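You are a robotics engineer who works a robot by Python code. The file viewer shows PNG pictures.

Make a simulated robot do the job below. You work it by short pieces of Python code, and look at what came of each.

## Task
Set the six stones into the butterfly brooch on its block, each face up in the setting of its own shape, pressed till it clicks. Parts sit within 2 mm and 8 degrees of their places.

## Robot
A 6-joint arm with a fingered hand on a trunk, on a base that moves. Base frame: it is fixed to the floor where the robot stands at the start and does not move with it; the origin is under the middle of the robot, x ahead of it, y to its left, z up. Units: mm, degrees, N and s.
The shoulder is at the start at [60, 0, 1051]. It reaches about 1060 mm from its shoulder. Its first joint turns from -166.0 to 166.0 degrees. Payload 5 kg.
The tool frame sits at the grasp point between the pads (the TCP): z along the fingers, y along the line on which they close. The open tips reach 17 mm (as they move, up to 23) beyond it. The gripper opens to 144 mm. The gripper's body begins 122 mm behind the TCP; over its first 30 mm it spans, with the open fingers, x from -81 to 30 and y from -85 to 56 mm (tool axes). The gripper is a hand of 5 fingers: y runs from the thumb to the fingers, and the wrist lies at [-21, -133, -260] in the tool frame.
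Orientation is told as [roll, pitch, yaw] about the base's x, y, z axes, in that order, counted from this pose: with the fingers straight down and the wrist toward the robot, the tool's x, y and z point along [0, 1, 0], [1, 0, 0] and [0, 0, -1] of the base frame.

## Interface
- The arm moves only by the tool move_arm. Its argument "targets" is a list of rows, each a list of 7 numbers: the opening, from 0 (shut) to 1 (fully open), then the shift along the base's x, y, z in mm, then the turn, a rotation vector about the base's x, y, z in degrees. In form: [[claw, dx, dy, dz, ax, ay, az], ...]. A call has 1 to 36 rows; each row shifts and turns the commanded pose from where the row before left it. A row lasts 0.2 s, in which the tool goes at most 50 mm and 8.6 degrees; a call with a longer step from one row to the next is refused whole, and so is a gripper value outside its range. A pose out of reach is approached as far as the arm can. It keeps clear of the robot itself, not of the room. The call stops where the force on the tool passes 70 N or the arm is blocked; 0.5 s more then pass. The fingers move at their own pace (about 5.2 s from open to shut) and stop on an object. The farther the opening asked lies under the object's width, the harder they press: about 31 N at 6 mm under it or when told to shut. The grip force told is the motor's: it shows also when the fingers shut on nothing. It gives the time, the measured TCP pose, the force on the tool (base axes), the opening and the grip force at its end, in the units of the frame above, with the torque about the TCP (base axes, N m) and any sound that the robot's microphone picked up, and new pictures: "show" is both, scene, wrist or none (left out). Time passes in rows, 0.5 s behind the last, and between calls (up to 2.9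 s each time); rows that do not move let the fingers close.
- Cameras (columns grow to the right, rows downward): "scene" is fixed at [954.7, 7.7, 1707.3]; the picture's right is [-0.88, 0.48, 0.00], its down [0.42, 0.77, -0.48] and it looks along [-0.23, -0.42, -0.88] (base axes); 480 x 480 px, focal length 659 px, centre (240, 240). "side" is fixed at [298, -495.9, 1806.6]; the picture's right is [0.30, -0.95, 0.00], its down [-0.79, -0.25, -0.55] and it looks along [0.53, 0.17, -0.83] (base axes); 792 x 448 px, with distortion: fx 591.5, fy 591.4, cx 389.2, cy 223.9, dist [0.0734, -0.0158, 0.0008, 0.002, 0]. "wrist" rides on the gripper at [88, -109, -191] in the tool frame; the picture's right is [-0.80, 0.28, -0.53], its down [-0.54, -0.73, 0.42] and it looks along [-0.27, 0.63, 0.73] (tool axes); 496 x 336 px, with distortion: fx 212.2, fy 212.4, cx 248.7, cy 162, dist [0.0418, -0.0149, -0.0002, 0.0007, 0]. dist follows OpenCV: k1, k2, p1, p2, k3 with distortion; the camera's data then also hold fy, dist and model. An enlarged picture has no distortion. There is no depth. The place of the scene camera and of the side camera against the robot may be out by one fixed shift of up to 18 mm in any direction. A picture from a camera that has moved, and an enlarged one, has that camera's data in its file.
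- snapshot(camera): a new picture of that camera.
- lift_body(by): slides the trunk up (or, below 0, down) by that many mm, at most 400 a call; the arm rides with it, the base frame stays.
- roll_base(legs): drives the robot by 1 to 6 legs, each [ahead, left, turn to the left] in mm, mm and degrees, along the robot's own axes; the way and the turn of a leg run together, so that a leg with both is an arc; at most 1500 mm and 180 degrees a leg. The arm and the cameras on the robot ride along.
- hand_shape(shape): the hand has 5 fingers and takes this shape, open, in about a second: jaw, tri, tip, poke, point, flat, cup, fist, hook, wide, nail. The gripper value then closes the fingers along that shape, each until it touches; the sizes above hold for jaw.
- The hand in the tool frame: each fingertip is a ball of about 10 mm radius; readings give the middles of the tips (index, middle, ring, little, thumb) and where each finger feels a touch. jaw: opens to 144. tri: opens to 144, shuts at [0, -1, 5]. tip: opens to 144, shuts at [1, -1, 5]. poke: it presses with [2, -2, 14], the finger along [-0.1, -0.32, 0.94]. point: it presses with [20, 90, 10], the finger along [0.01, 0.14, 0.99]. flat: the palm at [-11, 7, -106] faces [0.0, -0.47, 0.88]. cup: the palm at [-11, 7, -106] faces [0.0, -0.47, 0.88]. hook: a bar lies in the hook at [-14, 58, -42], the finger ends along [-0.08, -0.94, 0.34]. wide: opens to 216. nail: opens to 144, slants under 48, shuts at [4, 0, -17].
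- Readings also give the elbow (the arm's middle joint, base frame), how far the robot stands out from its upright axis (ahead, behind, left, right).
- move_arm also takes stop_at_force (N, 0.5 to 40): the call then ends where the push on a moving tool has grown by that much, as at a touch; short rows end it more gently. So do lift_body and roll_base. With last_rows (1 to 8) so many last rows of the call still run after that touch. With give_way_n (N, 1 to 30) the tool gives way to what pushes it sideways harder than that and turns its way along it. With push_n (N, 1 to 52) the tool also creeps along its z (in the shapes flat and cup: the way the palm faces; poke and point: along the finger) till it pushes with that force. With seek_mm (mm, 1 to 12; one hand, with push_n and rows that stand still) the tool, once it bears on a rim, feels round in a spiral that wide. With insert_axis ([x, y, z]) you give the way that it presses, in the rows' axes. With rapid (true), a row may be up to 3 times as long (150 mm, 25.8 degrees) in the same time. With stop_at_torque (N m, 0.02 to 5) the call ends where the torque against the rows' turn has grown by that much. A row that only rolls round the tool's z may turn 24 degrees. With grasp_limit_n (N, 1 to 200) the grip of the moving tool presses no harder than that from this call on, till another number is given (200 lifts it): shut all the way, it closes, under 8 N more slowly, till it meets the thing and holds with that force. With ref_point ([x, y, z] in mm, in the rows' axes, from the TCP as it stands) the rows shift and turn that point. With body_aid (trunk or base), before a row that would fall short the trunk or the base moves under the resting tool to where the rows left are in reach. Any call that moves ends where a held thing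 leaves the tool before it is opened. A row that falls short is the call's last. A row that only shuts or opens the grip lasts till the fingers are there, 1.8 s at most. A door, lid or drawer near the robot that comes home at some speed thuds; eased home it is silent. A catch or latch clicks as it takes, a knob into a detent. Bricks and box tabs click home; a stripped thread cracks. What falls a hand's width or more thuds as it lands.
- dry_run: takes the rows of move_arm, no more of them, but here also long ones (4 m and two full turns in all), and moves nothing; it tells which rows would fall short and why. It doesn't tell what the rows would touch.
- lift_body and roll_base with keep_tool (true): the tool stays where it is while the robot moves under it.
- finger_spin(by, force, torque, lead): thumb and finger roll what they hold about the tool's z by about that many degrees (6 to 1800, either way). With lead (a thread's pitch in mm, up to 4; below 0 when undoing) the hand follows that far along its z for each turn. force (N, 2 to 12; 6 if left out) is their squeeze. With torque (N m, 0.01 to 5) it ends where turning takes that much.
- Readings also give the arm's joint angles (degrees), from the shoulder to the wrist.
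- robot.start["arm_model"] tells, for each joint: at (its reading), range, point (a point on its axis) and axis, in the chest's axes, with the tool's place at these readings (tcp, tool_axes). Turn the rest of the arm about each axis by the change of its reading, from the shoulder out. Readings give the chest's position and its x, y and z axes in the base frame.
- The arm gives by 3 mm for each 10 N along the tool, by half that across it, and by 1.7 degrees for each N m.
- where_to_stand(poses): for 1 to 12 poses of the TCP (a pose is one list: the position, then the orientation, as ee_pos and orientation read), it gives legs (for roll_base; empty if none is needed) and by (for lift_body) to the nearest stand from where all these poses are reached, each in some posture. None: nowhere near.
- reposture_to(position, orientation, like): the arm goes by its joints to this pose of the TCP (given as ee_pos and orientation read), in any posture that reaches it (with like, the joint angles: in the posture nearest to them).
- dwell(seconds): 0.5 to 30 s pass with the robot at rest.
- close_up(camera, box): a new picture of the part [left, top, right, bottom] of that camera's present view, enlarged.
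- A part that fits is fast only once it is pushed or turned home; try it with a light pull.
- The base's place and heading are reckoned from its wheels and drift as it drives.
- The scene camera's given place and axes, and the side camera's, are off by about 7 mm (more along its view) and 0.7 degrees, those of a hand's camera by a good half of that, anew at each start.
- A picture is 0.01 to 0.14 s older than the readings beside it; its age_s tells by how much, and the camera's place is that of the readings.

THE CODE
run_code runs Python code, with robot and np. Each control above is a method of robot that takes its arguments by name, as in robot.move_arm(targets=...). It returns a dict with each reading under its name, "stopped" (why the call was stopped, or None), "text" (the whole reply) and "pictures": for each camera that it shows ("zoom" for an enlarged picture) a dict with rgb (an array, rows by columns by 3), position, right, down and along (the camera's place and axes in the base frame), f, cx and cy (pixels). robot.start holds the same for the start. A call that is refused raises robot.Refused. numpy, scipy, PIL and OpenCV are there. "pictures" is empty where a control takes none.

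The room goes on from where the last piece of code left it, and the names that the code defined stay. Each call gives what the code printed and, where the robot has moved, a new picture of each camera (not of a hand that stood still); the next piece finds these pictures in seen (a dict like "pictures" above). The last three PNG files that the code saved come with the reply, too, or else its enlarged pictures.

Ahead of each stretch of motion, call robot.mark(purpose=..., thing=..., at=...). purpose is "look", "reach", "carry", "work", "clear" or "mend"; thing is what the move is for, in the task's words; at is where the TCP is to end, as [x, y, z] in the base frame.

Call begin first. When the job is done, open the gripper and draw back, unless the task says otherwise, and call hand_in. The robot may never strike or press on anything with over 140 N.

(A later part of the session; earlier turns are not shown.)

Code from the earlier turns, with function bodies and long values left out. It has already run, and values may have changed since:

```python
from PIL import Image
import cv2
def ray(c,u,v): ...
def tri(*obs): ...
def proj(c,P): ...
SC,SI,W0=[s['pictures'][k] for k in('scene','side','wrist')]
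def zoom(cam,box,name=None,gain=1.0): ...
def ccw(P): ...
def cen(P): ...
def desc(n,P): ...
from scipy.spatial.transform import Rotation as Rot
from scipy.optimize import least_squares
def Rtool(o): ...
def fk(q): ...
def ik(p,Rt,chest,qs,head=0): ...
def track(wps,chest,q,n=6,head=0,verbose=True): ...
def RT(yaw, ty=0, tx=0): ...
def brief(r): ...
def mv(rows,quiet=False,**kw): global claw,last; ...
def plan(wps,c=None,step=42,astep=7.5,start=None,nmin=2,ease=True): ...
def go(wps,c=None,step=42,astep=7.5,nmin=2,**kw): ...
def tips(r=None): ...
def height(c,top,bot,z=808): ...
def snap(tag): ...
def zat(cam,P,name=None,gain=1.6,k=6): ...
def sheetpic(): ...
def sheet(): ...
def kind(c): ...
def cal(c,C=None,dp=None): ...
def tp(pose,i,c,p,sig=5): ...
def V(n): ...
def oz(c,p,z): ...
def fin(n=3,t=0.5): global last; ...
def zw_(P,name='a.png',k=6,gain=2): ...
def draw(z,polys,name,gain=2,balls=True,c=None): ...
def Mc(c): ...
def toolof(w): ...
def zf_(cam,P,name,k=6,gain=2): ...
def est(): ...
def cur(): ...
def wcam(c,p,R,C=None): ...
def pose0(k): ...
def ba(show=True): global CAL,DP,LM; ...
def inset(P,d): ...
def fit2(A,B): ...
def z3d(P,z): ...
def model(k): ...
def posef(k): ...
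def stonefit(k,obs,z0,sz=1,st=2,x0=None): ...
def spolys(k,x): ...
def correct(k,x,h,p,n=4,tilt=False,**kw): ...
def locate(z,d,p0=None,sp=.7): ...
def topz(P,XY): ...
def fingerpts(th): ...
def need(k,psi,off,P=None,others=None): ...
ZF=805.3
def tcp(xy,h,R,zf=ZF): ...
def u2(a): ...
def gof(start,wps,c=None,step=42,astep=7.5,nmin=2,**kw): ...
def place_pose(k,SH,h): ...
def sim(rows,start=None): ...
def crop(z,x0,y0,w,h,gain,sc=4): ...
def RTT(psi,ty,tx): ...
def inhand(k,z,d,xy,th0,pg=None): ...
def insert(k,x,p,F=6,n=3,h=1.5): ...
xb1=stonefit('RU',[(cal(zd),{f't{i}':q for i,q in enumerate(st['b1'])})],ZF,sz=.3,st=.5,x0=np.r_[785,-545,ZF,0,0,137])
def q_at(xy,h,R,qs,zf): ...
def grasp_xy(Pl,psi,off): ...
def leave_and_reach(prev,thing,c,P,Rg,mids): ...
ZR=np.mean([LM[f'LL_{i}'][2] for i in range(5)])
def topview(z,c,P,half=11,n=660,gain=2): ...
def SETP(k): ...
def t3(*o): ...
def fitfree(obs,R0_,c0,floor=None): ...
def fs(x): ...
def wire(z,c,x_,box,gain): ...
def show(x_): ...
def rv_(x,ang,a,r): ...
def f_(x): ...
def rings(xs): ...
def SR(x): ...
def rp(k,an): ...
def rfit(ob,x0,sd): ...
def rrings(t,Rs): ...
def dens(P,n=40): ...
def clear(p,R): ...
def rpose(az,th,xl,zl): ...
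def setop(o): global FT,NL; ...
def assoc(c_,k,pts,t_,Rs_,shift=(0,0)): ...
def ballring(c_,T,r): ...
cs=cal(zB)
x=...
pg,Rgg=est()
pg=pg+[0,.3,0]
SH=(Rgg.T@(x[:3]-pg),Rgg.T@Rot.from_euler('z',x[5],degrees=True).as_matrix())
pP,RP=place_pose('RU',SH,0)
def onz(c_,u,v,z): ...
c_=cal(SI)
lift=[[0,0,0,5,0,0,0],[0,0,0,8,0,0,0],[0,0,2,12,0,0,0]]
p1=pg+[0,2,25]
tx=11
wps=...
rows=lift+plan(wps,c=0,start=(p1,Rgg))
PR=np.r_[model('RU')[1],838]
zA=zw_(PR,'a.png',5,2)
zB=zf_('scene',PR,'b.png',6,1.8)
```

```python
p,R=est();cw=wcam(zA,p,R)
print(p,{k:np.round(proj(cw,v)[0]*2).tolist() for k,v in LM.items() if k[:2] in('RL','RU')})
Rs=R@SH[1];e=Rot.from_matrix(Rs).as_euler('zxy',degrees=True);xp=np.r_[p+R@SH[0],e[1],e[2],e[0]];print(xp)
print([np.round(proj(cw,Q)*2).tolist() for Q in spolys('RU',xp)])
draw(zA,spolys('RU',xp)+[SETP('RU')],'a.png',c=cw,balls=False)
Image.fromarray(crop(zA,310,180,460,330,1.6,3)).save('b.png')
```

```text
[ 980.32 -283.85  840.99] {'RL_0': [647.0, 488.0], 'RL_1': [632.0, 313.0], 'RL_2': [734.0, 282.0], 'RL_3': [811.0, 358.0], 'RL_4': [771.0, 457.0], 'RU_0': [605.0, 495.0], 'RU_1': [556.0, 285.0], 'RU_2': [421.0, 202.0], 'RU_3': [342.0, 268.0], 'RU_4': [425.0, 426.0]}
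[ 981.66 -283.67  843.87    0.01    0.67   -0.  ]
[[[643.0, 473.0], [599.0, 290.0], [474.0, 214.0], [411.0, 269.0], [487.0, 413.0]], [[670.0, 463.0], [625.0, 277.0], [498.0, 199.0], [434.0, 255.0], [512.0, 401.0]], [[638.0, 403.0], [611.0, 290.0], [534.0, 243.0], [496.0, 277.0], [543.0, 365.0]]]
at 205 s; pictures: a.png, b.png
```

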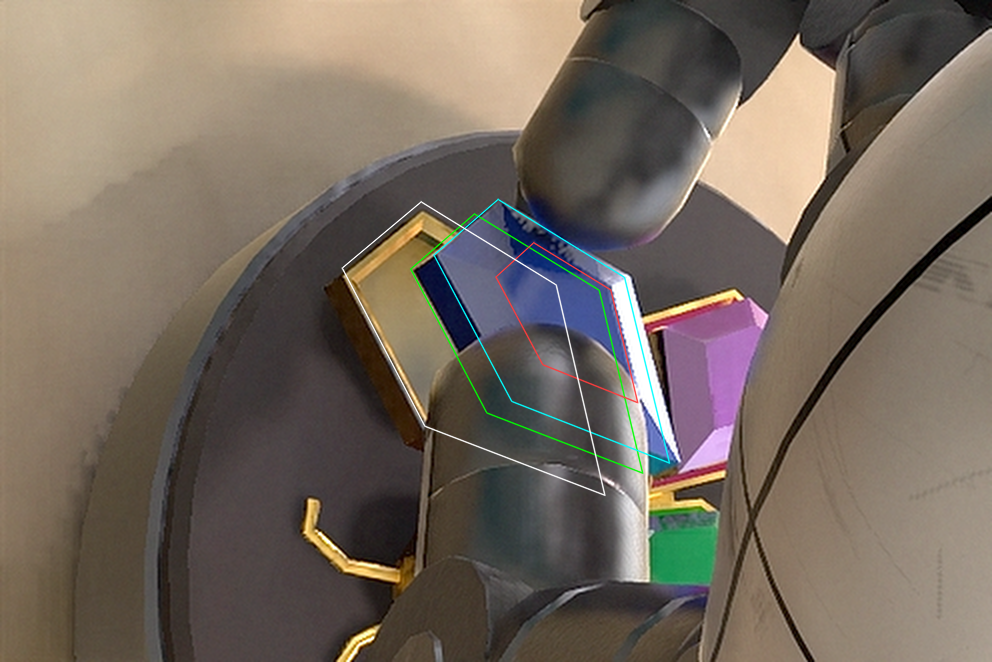

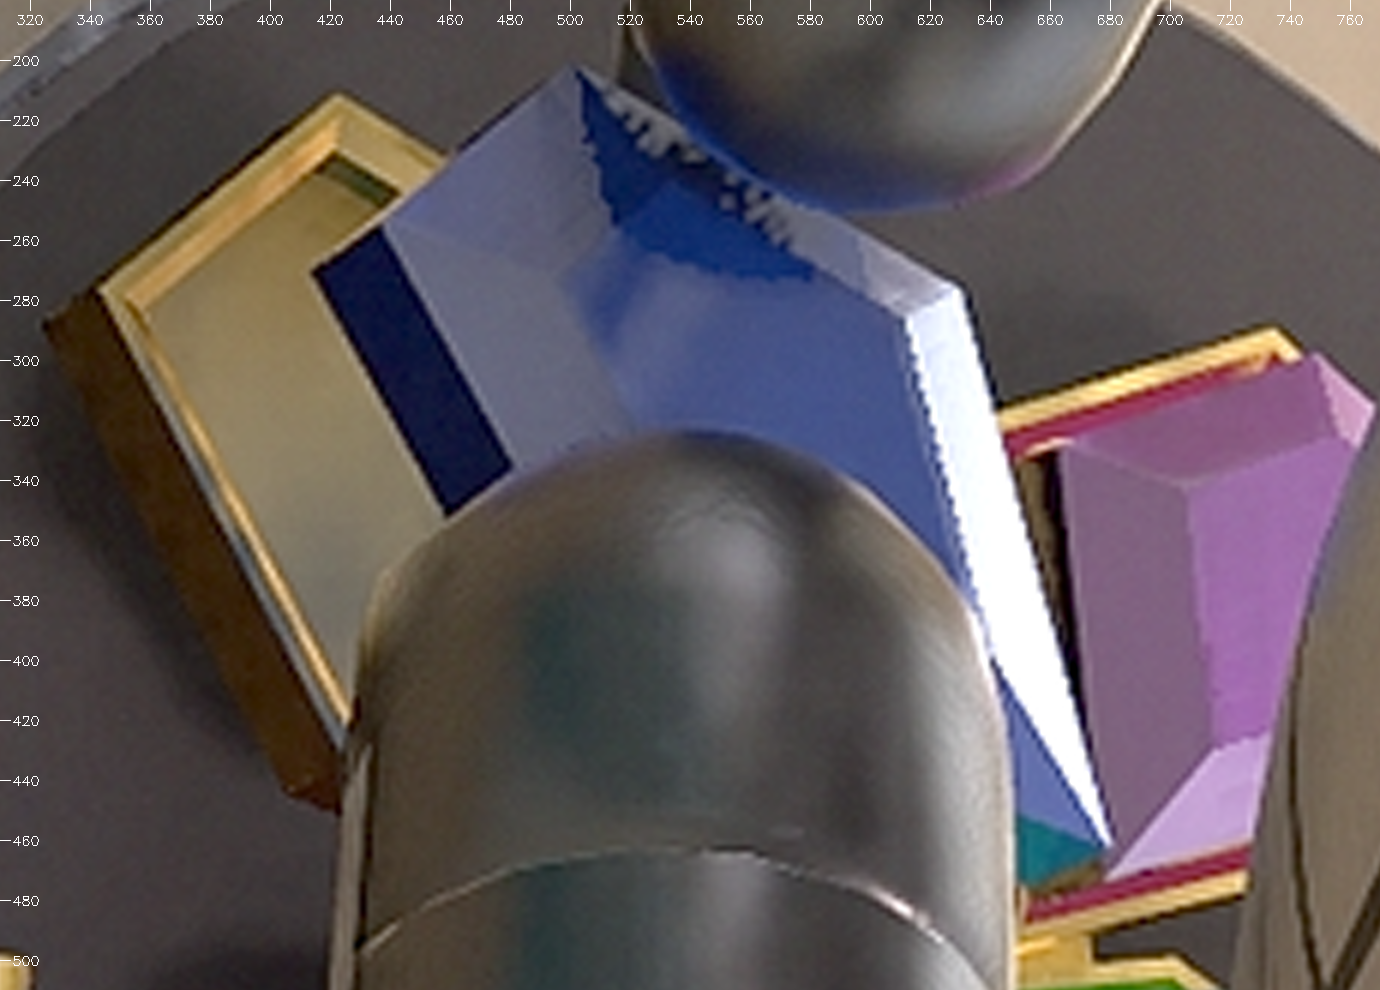

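```python
pW,RW=locate(zA,{'RU_2':(422,210),'RU_3':(342,276),'RL_2':(735,288),'RU_4':(425,433)})
cw=wcam(zA,pW,RW);DS={'t0':(681,463),'t1':(630,276),'t2':(502,202),'t3':(437,255),'b3':(414,271),'c3':(497,272),'c1':(611,286),'c0':(641,403)}
x=stonefit('RU',[(cw,DS)],(pW+RW@SH[0])[2],sz=.25,st=1.5,x0=xp)
SH2=(RW.T@(x[:3]-pW),RW.T@Rot.from_euler('zxy',x[[5,3,4]],degrees=True).as_matrix())
correct('RU',x,3.2,pW,n=4)
zA=zw_(PR,'a.png',6,2)
p,R=est();cw=wcam(zA,p,R);print(p,{k:np.round(proj(cw,v)[0]*2).tolist() for k,v in LM.items() if k[:2] in('RL','RU')})
Image.fromarray(crop(zA,290,150,520,380,1.6,2)).save('a.png')
```

```text
tool [ 980.21 -284.61  841.16] shift [-0.11 -0.76  0.17 -0.01 -0.01 -0.01] res [-0.45 -1.31  0.63 -0.87 -0.63  0.55  0.29  0.53]
stone [ 980.96 -284.23  844.08    1.96    1.28   -0.33] off [-0.49  1.94] height over rim 10.98 rms 0.9 sd [0.24 0.14 0.25 1.05 1.07 0.68]
d [ 0.5  -1.94 -7.78] [-0.   -0.    0.33]
{'stopped': None, 'ee_pos': [980.3, -287.0, 832.2], 'orientation': [-0.4, 1.3, -131.4], 'wrist_force': [-0.6, 0.0, -1.2], 'gripper_width': 10.8, 'gripper_force': 4.8, 'joint angles': [10.1, 73.5, 0.0, 24.2, -75.3, 126.6, 75.6]} tips [5.6, 15.9, -15.3] [4.1, -19.4, -17.8]
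   > touch: [[-0.7, 8.7, -7.0], -, -, -, [0.1, -11.2, -7.6]]
[ 980.72 -286.39  832.94] {'RL_0': [677.0, 531.0], 'RL_1': [657.0, 315.0], 'RL_2': [779.0, 278.0], 'RL_3': [874.0, 370.0], 'RL_4': [827.0, 493.0], 'RU_0': [626.0, 541.0], 'RU_1': [564.0, 281.0], 'RU_2': [399.0, 179.0], 'RU_3': [304.0, 261.0], 'RU_4': [406.0, 456.0]}
at 206 s; pictures: scene, wrist, side, a.png
```

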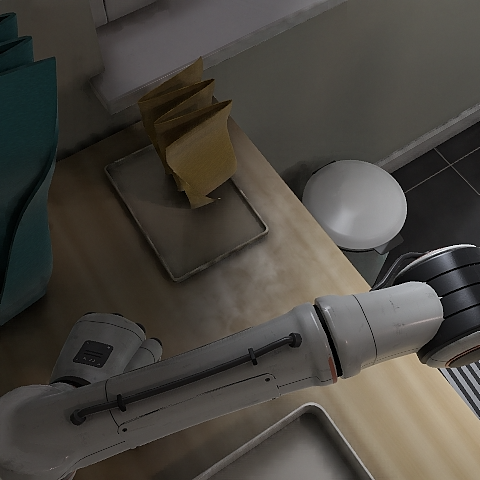

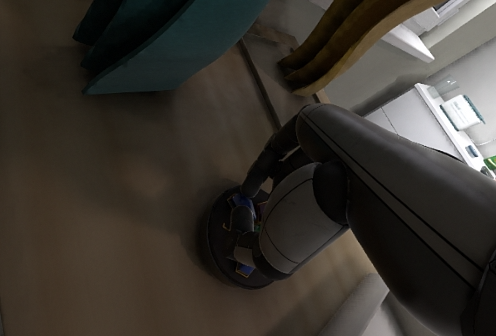

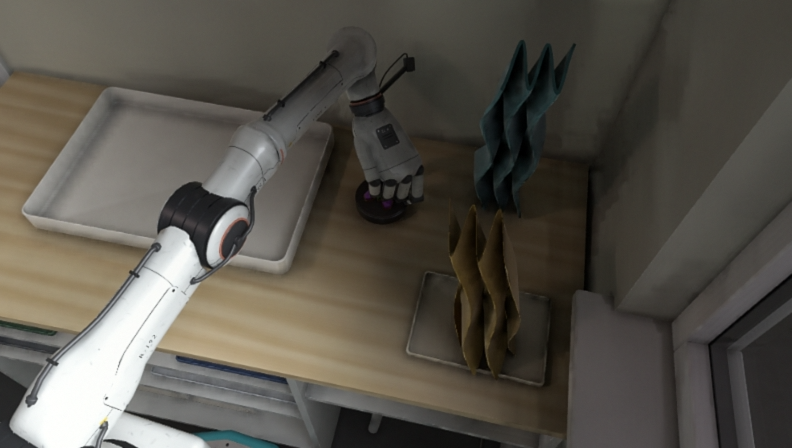

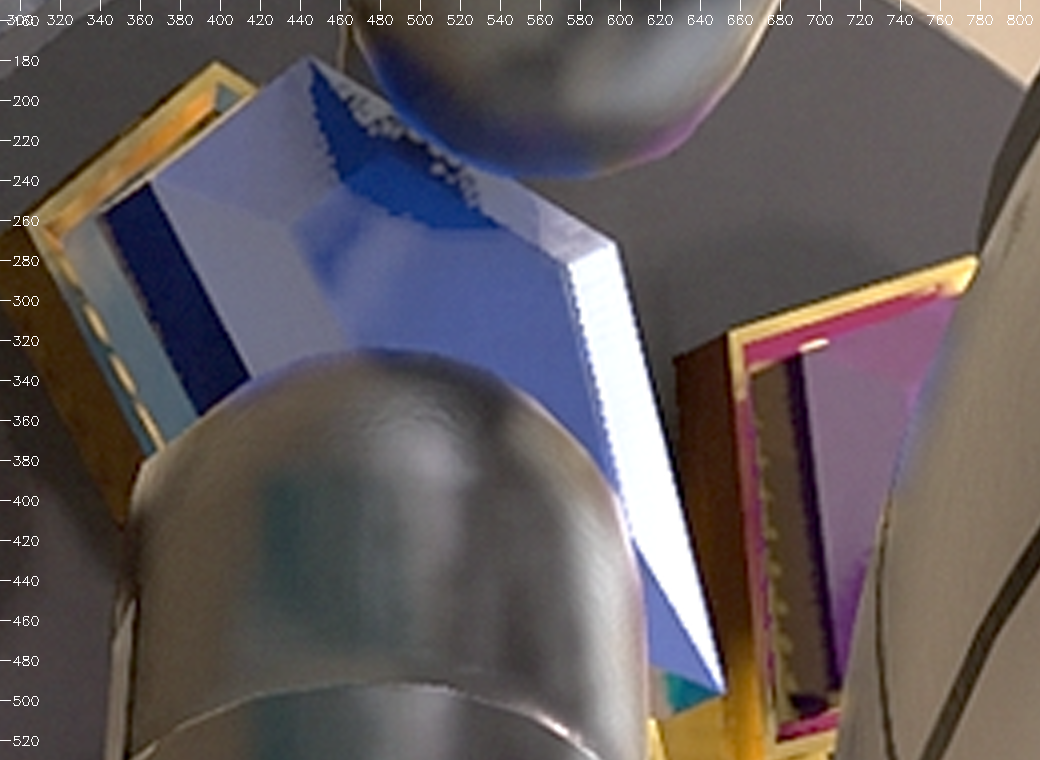

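```python
pW,RW=locate(zA,{'RU_2':(398,180),'RU_3':(303,262),'RL_1':(654,316),'RL_2':(778,277)})
cw=wcam(zA,pW,RW);DS={'t0':(653,497),'t1':(597,271),'t2':(444,177),'t3':(365,240),'b3':(339,258),'c3':(438,261),'c1':(574,281),'c0':(609,423)}
x=stonefit('RU',[(cw,DS)],(pW+RW@SH[0])[2],sz=.25,st=1.5,x0=np.r_[pW+RW@SH2[0],x[3:]])
if np.linalg.norm(x[:2]-model('RU')[1])<1.5 and abs(x[5])<3:
    robot.mark(purpose='work',thing='blue stone',at=[float(v) for v in np.r_[pW[:2]+model('RU')[1]-x[:2],828]])
    insert('RU',x,pW,F=9,n=2,h=1.6)
    print(est()[0])
    zA=zw_(PR,'a.png',6,2)
```

```text
tool [ 980.68 -286.37  833.11] shift [-0.04  0.02  0.17  0.    0.   -0.01] res [-0.49 -0.13 -0.59 -0.44  1.46 -0.34 -0.17  0.91]
stone [ 981.66 -286.1   836.06    2.11    1.18   -1.87] off [0.21 0.06] height over rim 2.96 rms 0.99 sd [0.22 0.12 0.25 0.96 0.98 0.6 ]
{'stopped': "stopped in row 15: the force on the tool changed by as much as was asked; the commanded pose now lies on the row's line, as far along as the tool got", 'ee_pos': [980.4, -287.2, 827.9], 'orientation': [0.0, 1.4, -129.3], 'wrist_force': [-0.5, 1.8, 0.1], 'gripper_width': 11.0, 'gripper_force': 5.2, 'joint angles': [10.0, 69.9, 0.0, 31.5, -71.2, 119.5, 80.1]} tips [5.1, 15.8, -15.4] [3.0, -19.1, -17.6]
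   > touch: [[2.7, 9.4, -5.9], -, -, -, [0.2, -11.3, -6.6]]
   > heard: snap
   > stopped in row 15: the force on the tool changed by as much as was asked; the commanded pose now lies on the row's line, as far along as the tool got
[ 980.14 -286.46  827.94]
at 210 s; pictures: scene, wrist, side, a.png
```

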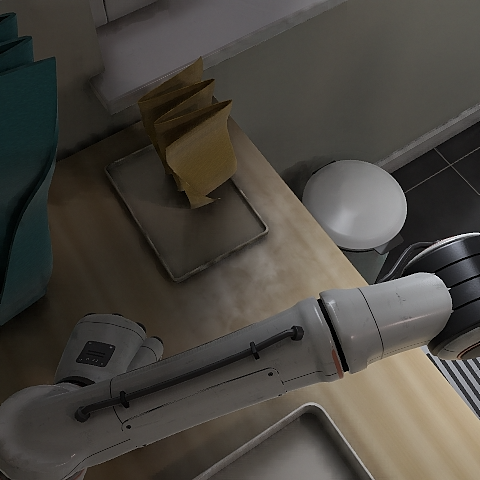

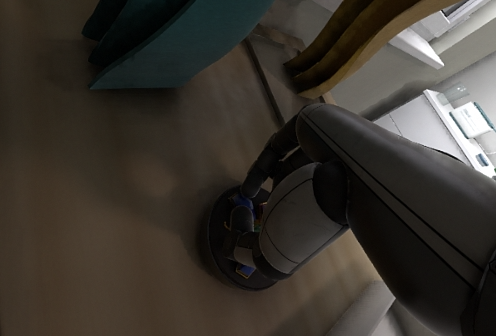

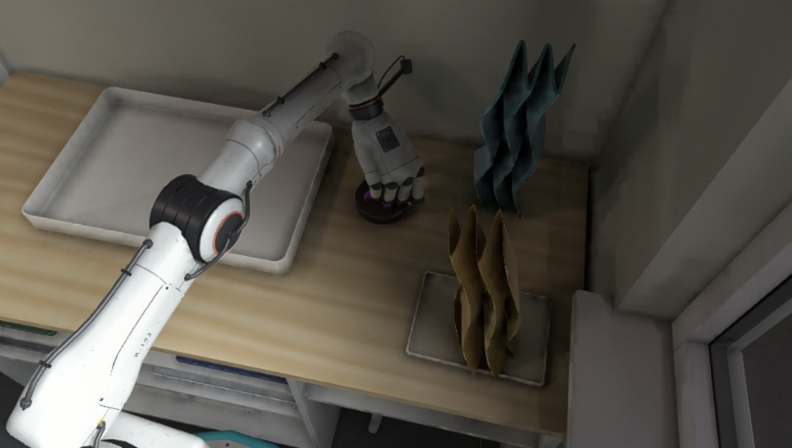

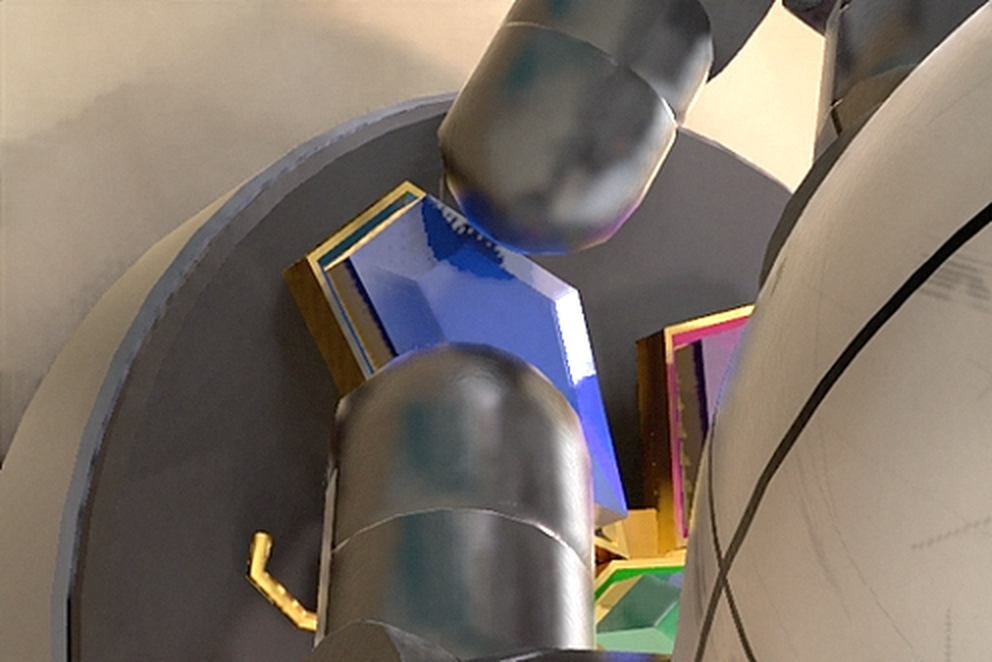

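```python
robot.mark(purpose='work',thing='blue stone',at=[980.2,-286.5,830.5])
mv([[0,0,0,1.4,0,0,0]]*2+[[0]*7]*2)
print(est()[0])
zA=zw_(PR,'a.png',6,2)
```

```text
{'stopped': None, 'ee_pos': [980.7, -287.2, 828.3], 'orientation': [-0.1, 1.4, -129.3], 'wrist_force': [-1.0, 1.0, -2.7], 'gripper_width': 9.9, 'gripper_force': 5.2, 'joint angles': [10.0, 69.9, 0.0, 31.4, -71.4, 119.7, 79.9]} tips [5.1, 15.8, -15.4] [3.0, -19.1, -17.6]
   > mean force: [-0.26, 1.39, -3.38]
   > touch: [[-2.2, 7.3, -6.9], -, -, -, [-1.3, -11.9, -5.7]]
[ 980.3  -286.51  828.48]
at 211 s; pictures: scene, wrist, side, a.png
```

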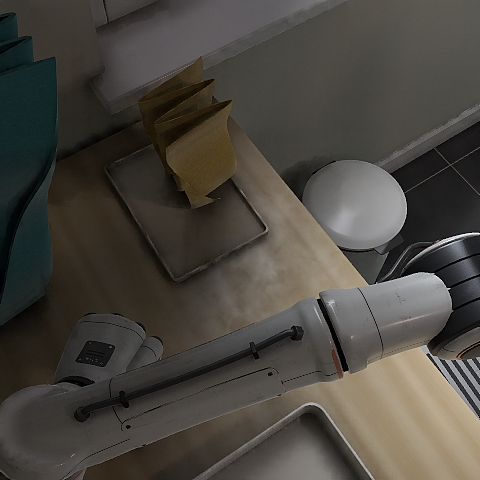

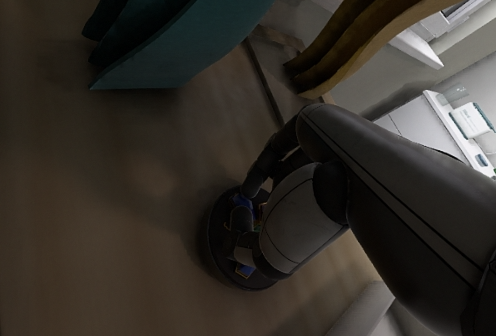

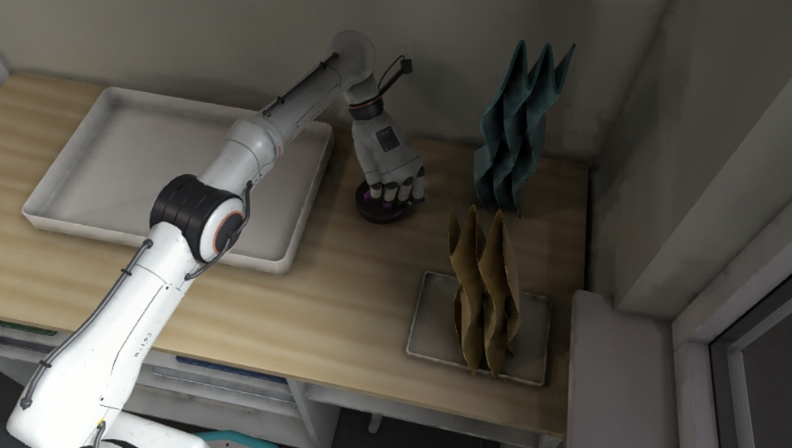

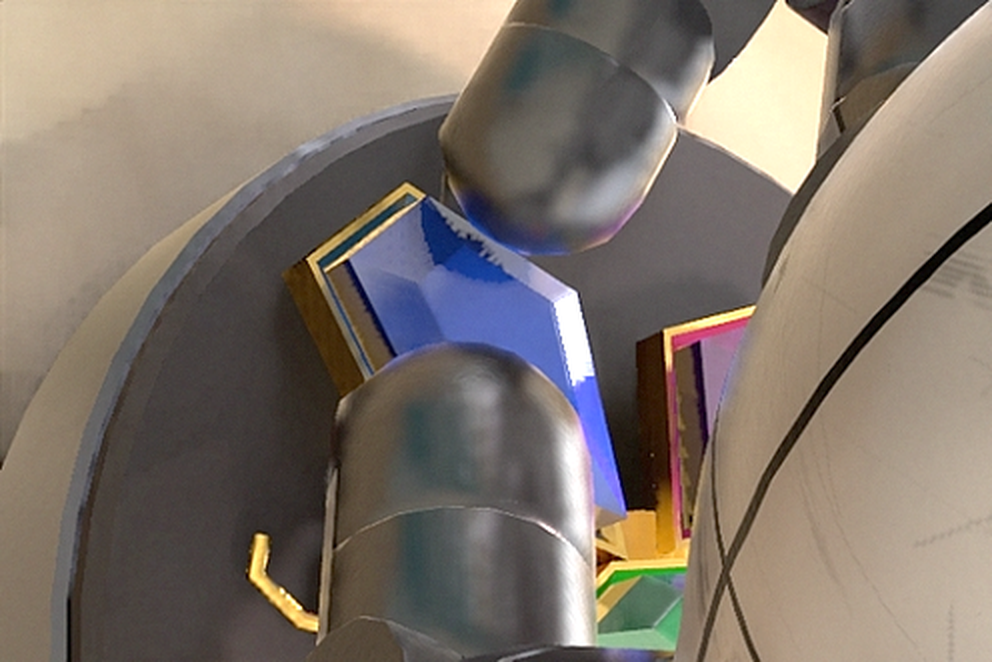

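```python
p,R=est();E=np.array([770,-190,945.])
robot.mark(purpose='clear',thing='blue stone',at=[float(v) for v in E])
rows=[[18/144,0,0,3,0,0,0],[22/144,-1,0,14,0,0,0]]
rows+=plan([(p+[-25,8,65],R),(E,R)],c=1,start=(p+[-1,0,19],R))
o_=sim(rows,(p,R))
mv(rows+[[1,0,0,0,0,0,0]]*2)
C0=np.array([972,-260,835.])
zB=zf_('scene',C0,'b.png',6,1.6);zC=zf_('side',C0,'c.png',6,1.6)
```

```text
rows 10 max step [ 2.  8.  0. 11.  2.  4.  4.  0.] min j5 102.0 end [  4.  20.   0.  99. -60. 102. 103.   0.]
{'stopped': None, 'ee_pos': [770.3, -189.8, 943.4], 'orientation': [0.0, 1.4, -129.3], 'wrist_force': [0.3, 0.1, 0.0], 'gripper_width': 137.1, 'gripper_force': 0.0, 'joint angles': [3.6, 19.9, 0.0, 98.8, -60.0, 102.2, 102.6]} tips [0.3, 80.4, 4.7] [0.3, -82.8, 3.3]
   > mean force: [-0.44, 0.04, -0.18]
at 214 s; pictures: scene, wrist, side, b.png, c.png
```

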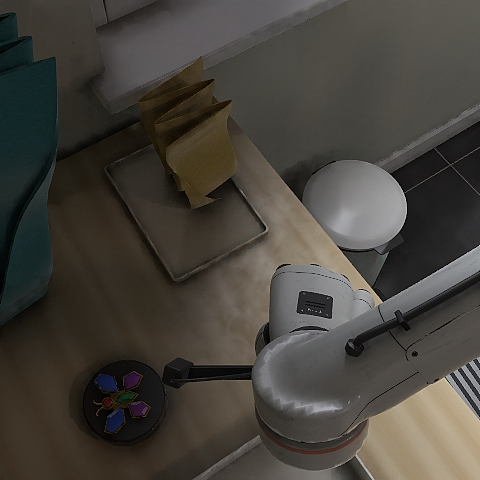

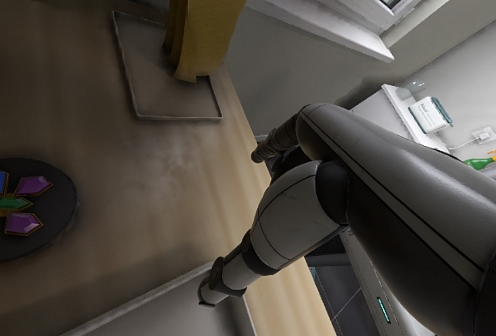

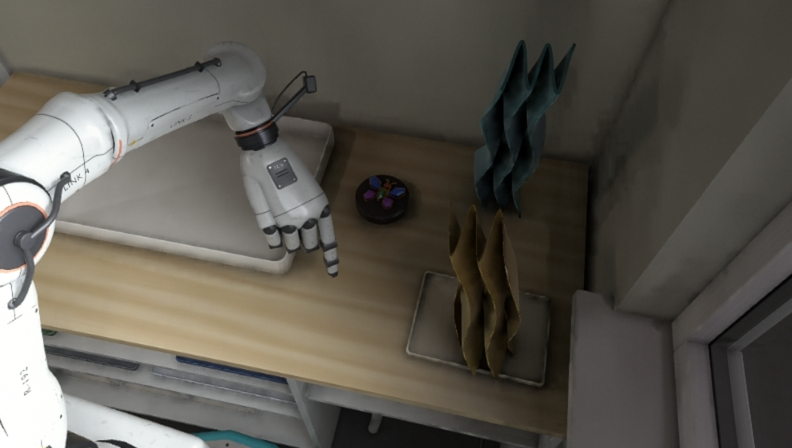

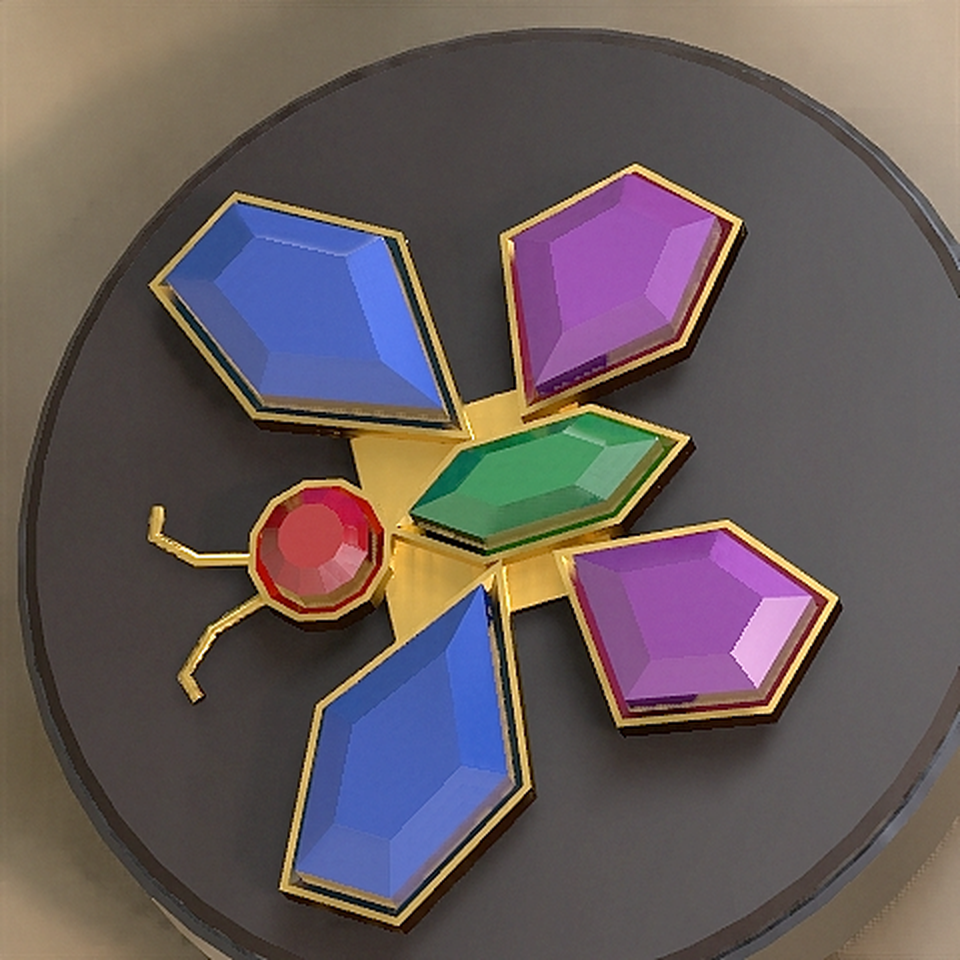

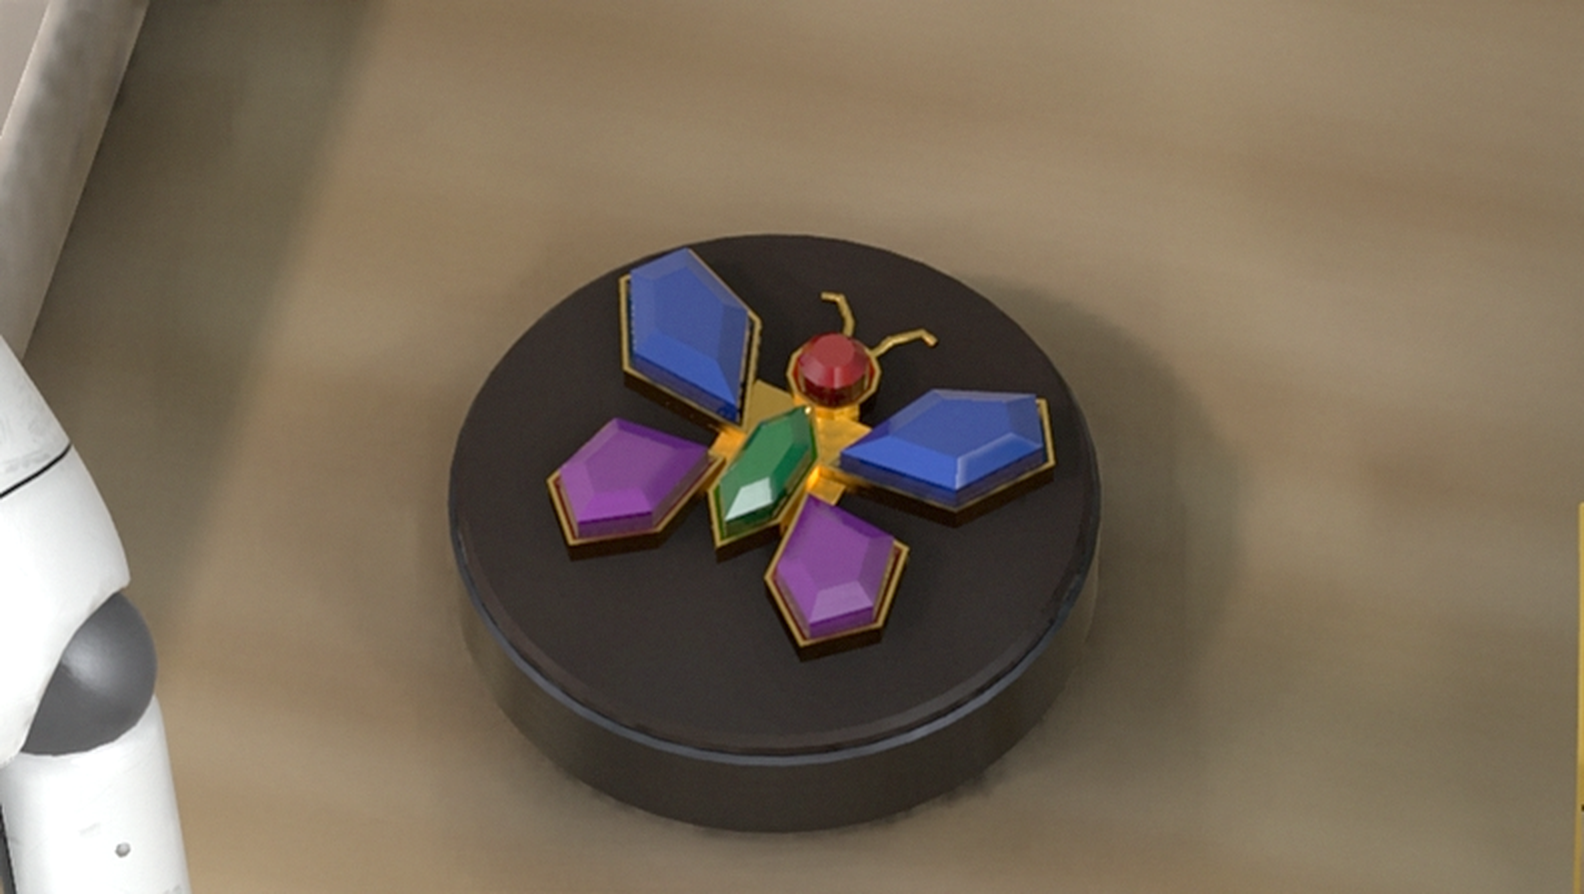

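```python
pol=[]
for k in('LL','RL','LU','RU','B','H'):
    s_=spolys(k,np.r_[model(k)[1],ZR-1.5,0,0,0]);pol+=[s_[1],s_[2]]
draw(zB,pol,'a.png',gain=1.6,balls=False)
draw(zC,pol,'b.png',gain=1.6,balls=False);A=np.array(Image.open('b.png'))[220:680,520:1080];Image.fromarray(cv2.resize(A,None,fx=2,fy=2,interpolation=cv2.INTER_CUBIC)).save('b.png')
im=np.vstack([SI['rgb'],seen['side']['rgb']]);Image.fromarray((255*np.clip(im/255*1.5,0,1)**.8).astype(np.uint8)).save('c.png')
```

```text
at 214 s; pictures: a.png, b.png, c.png
```

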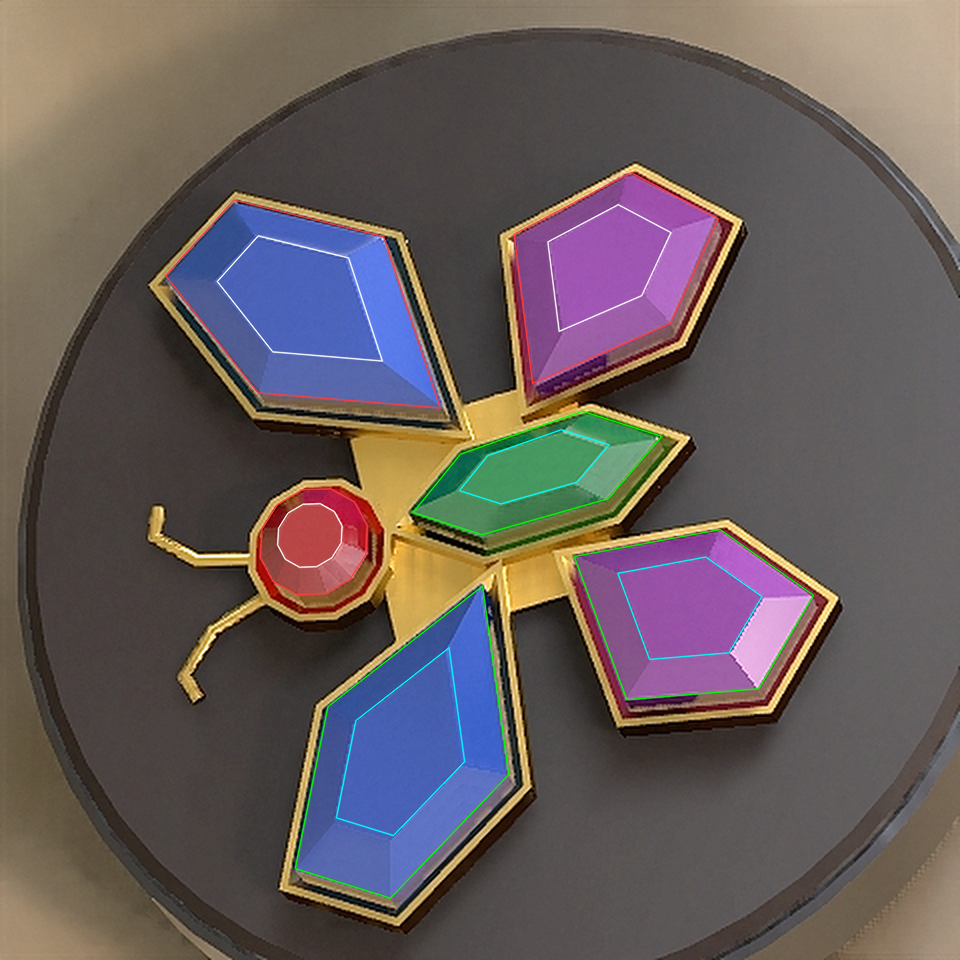

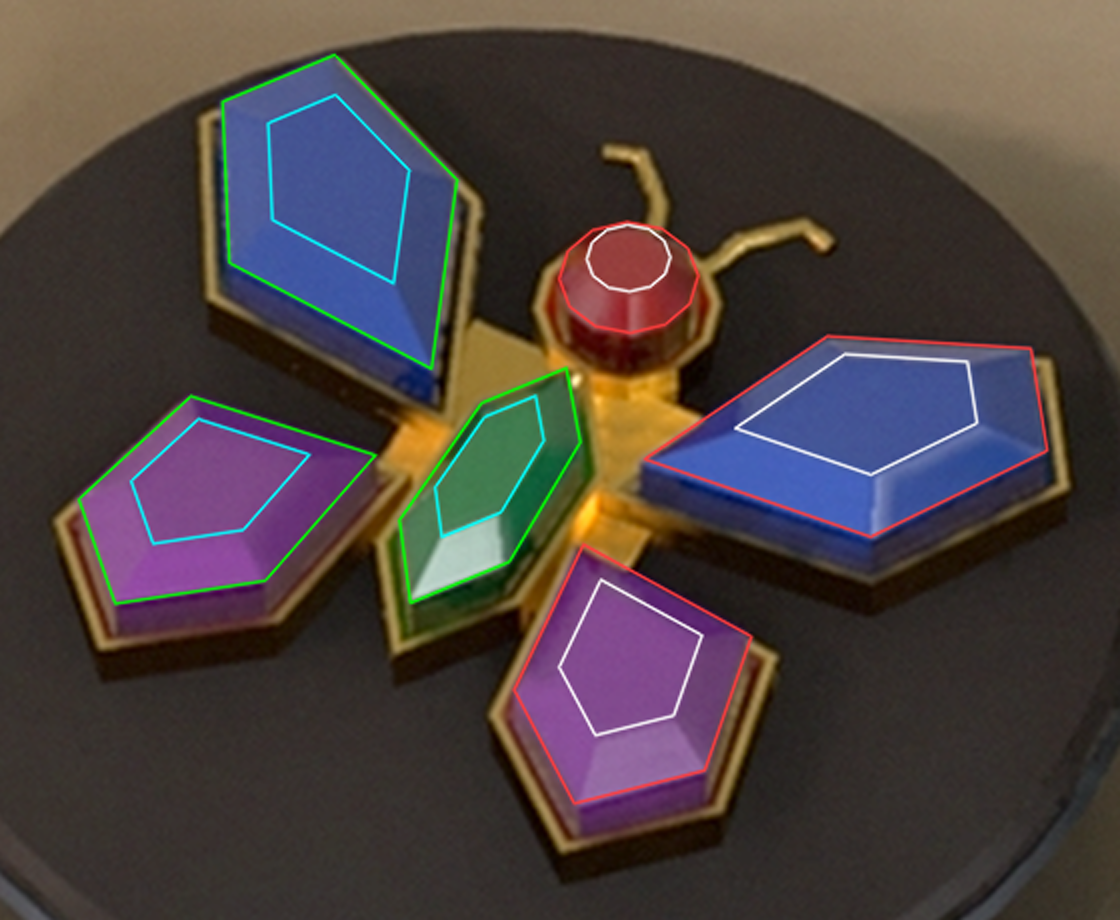

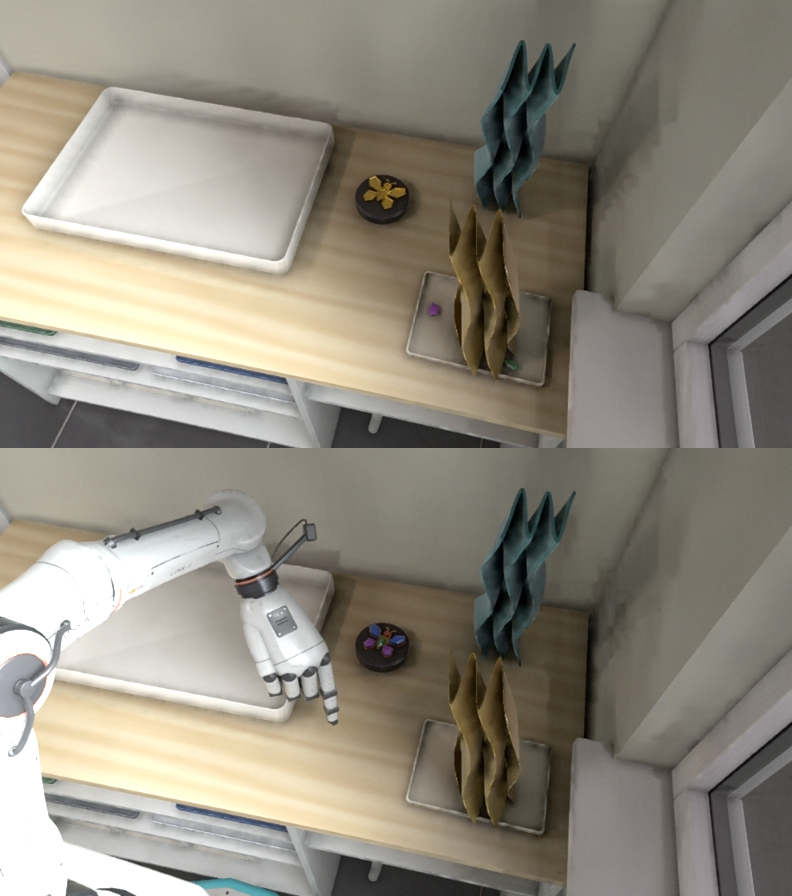

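Request:
hand_in()

```text
Handed in.
```

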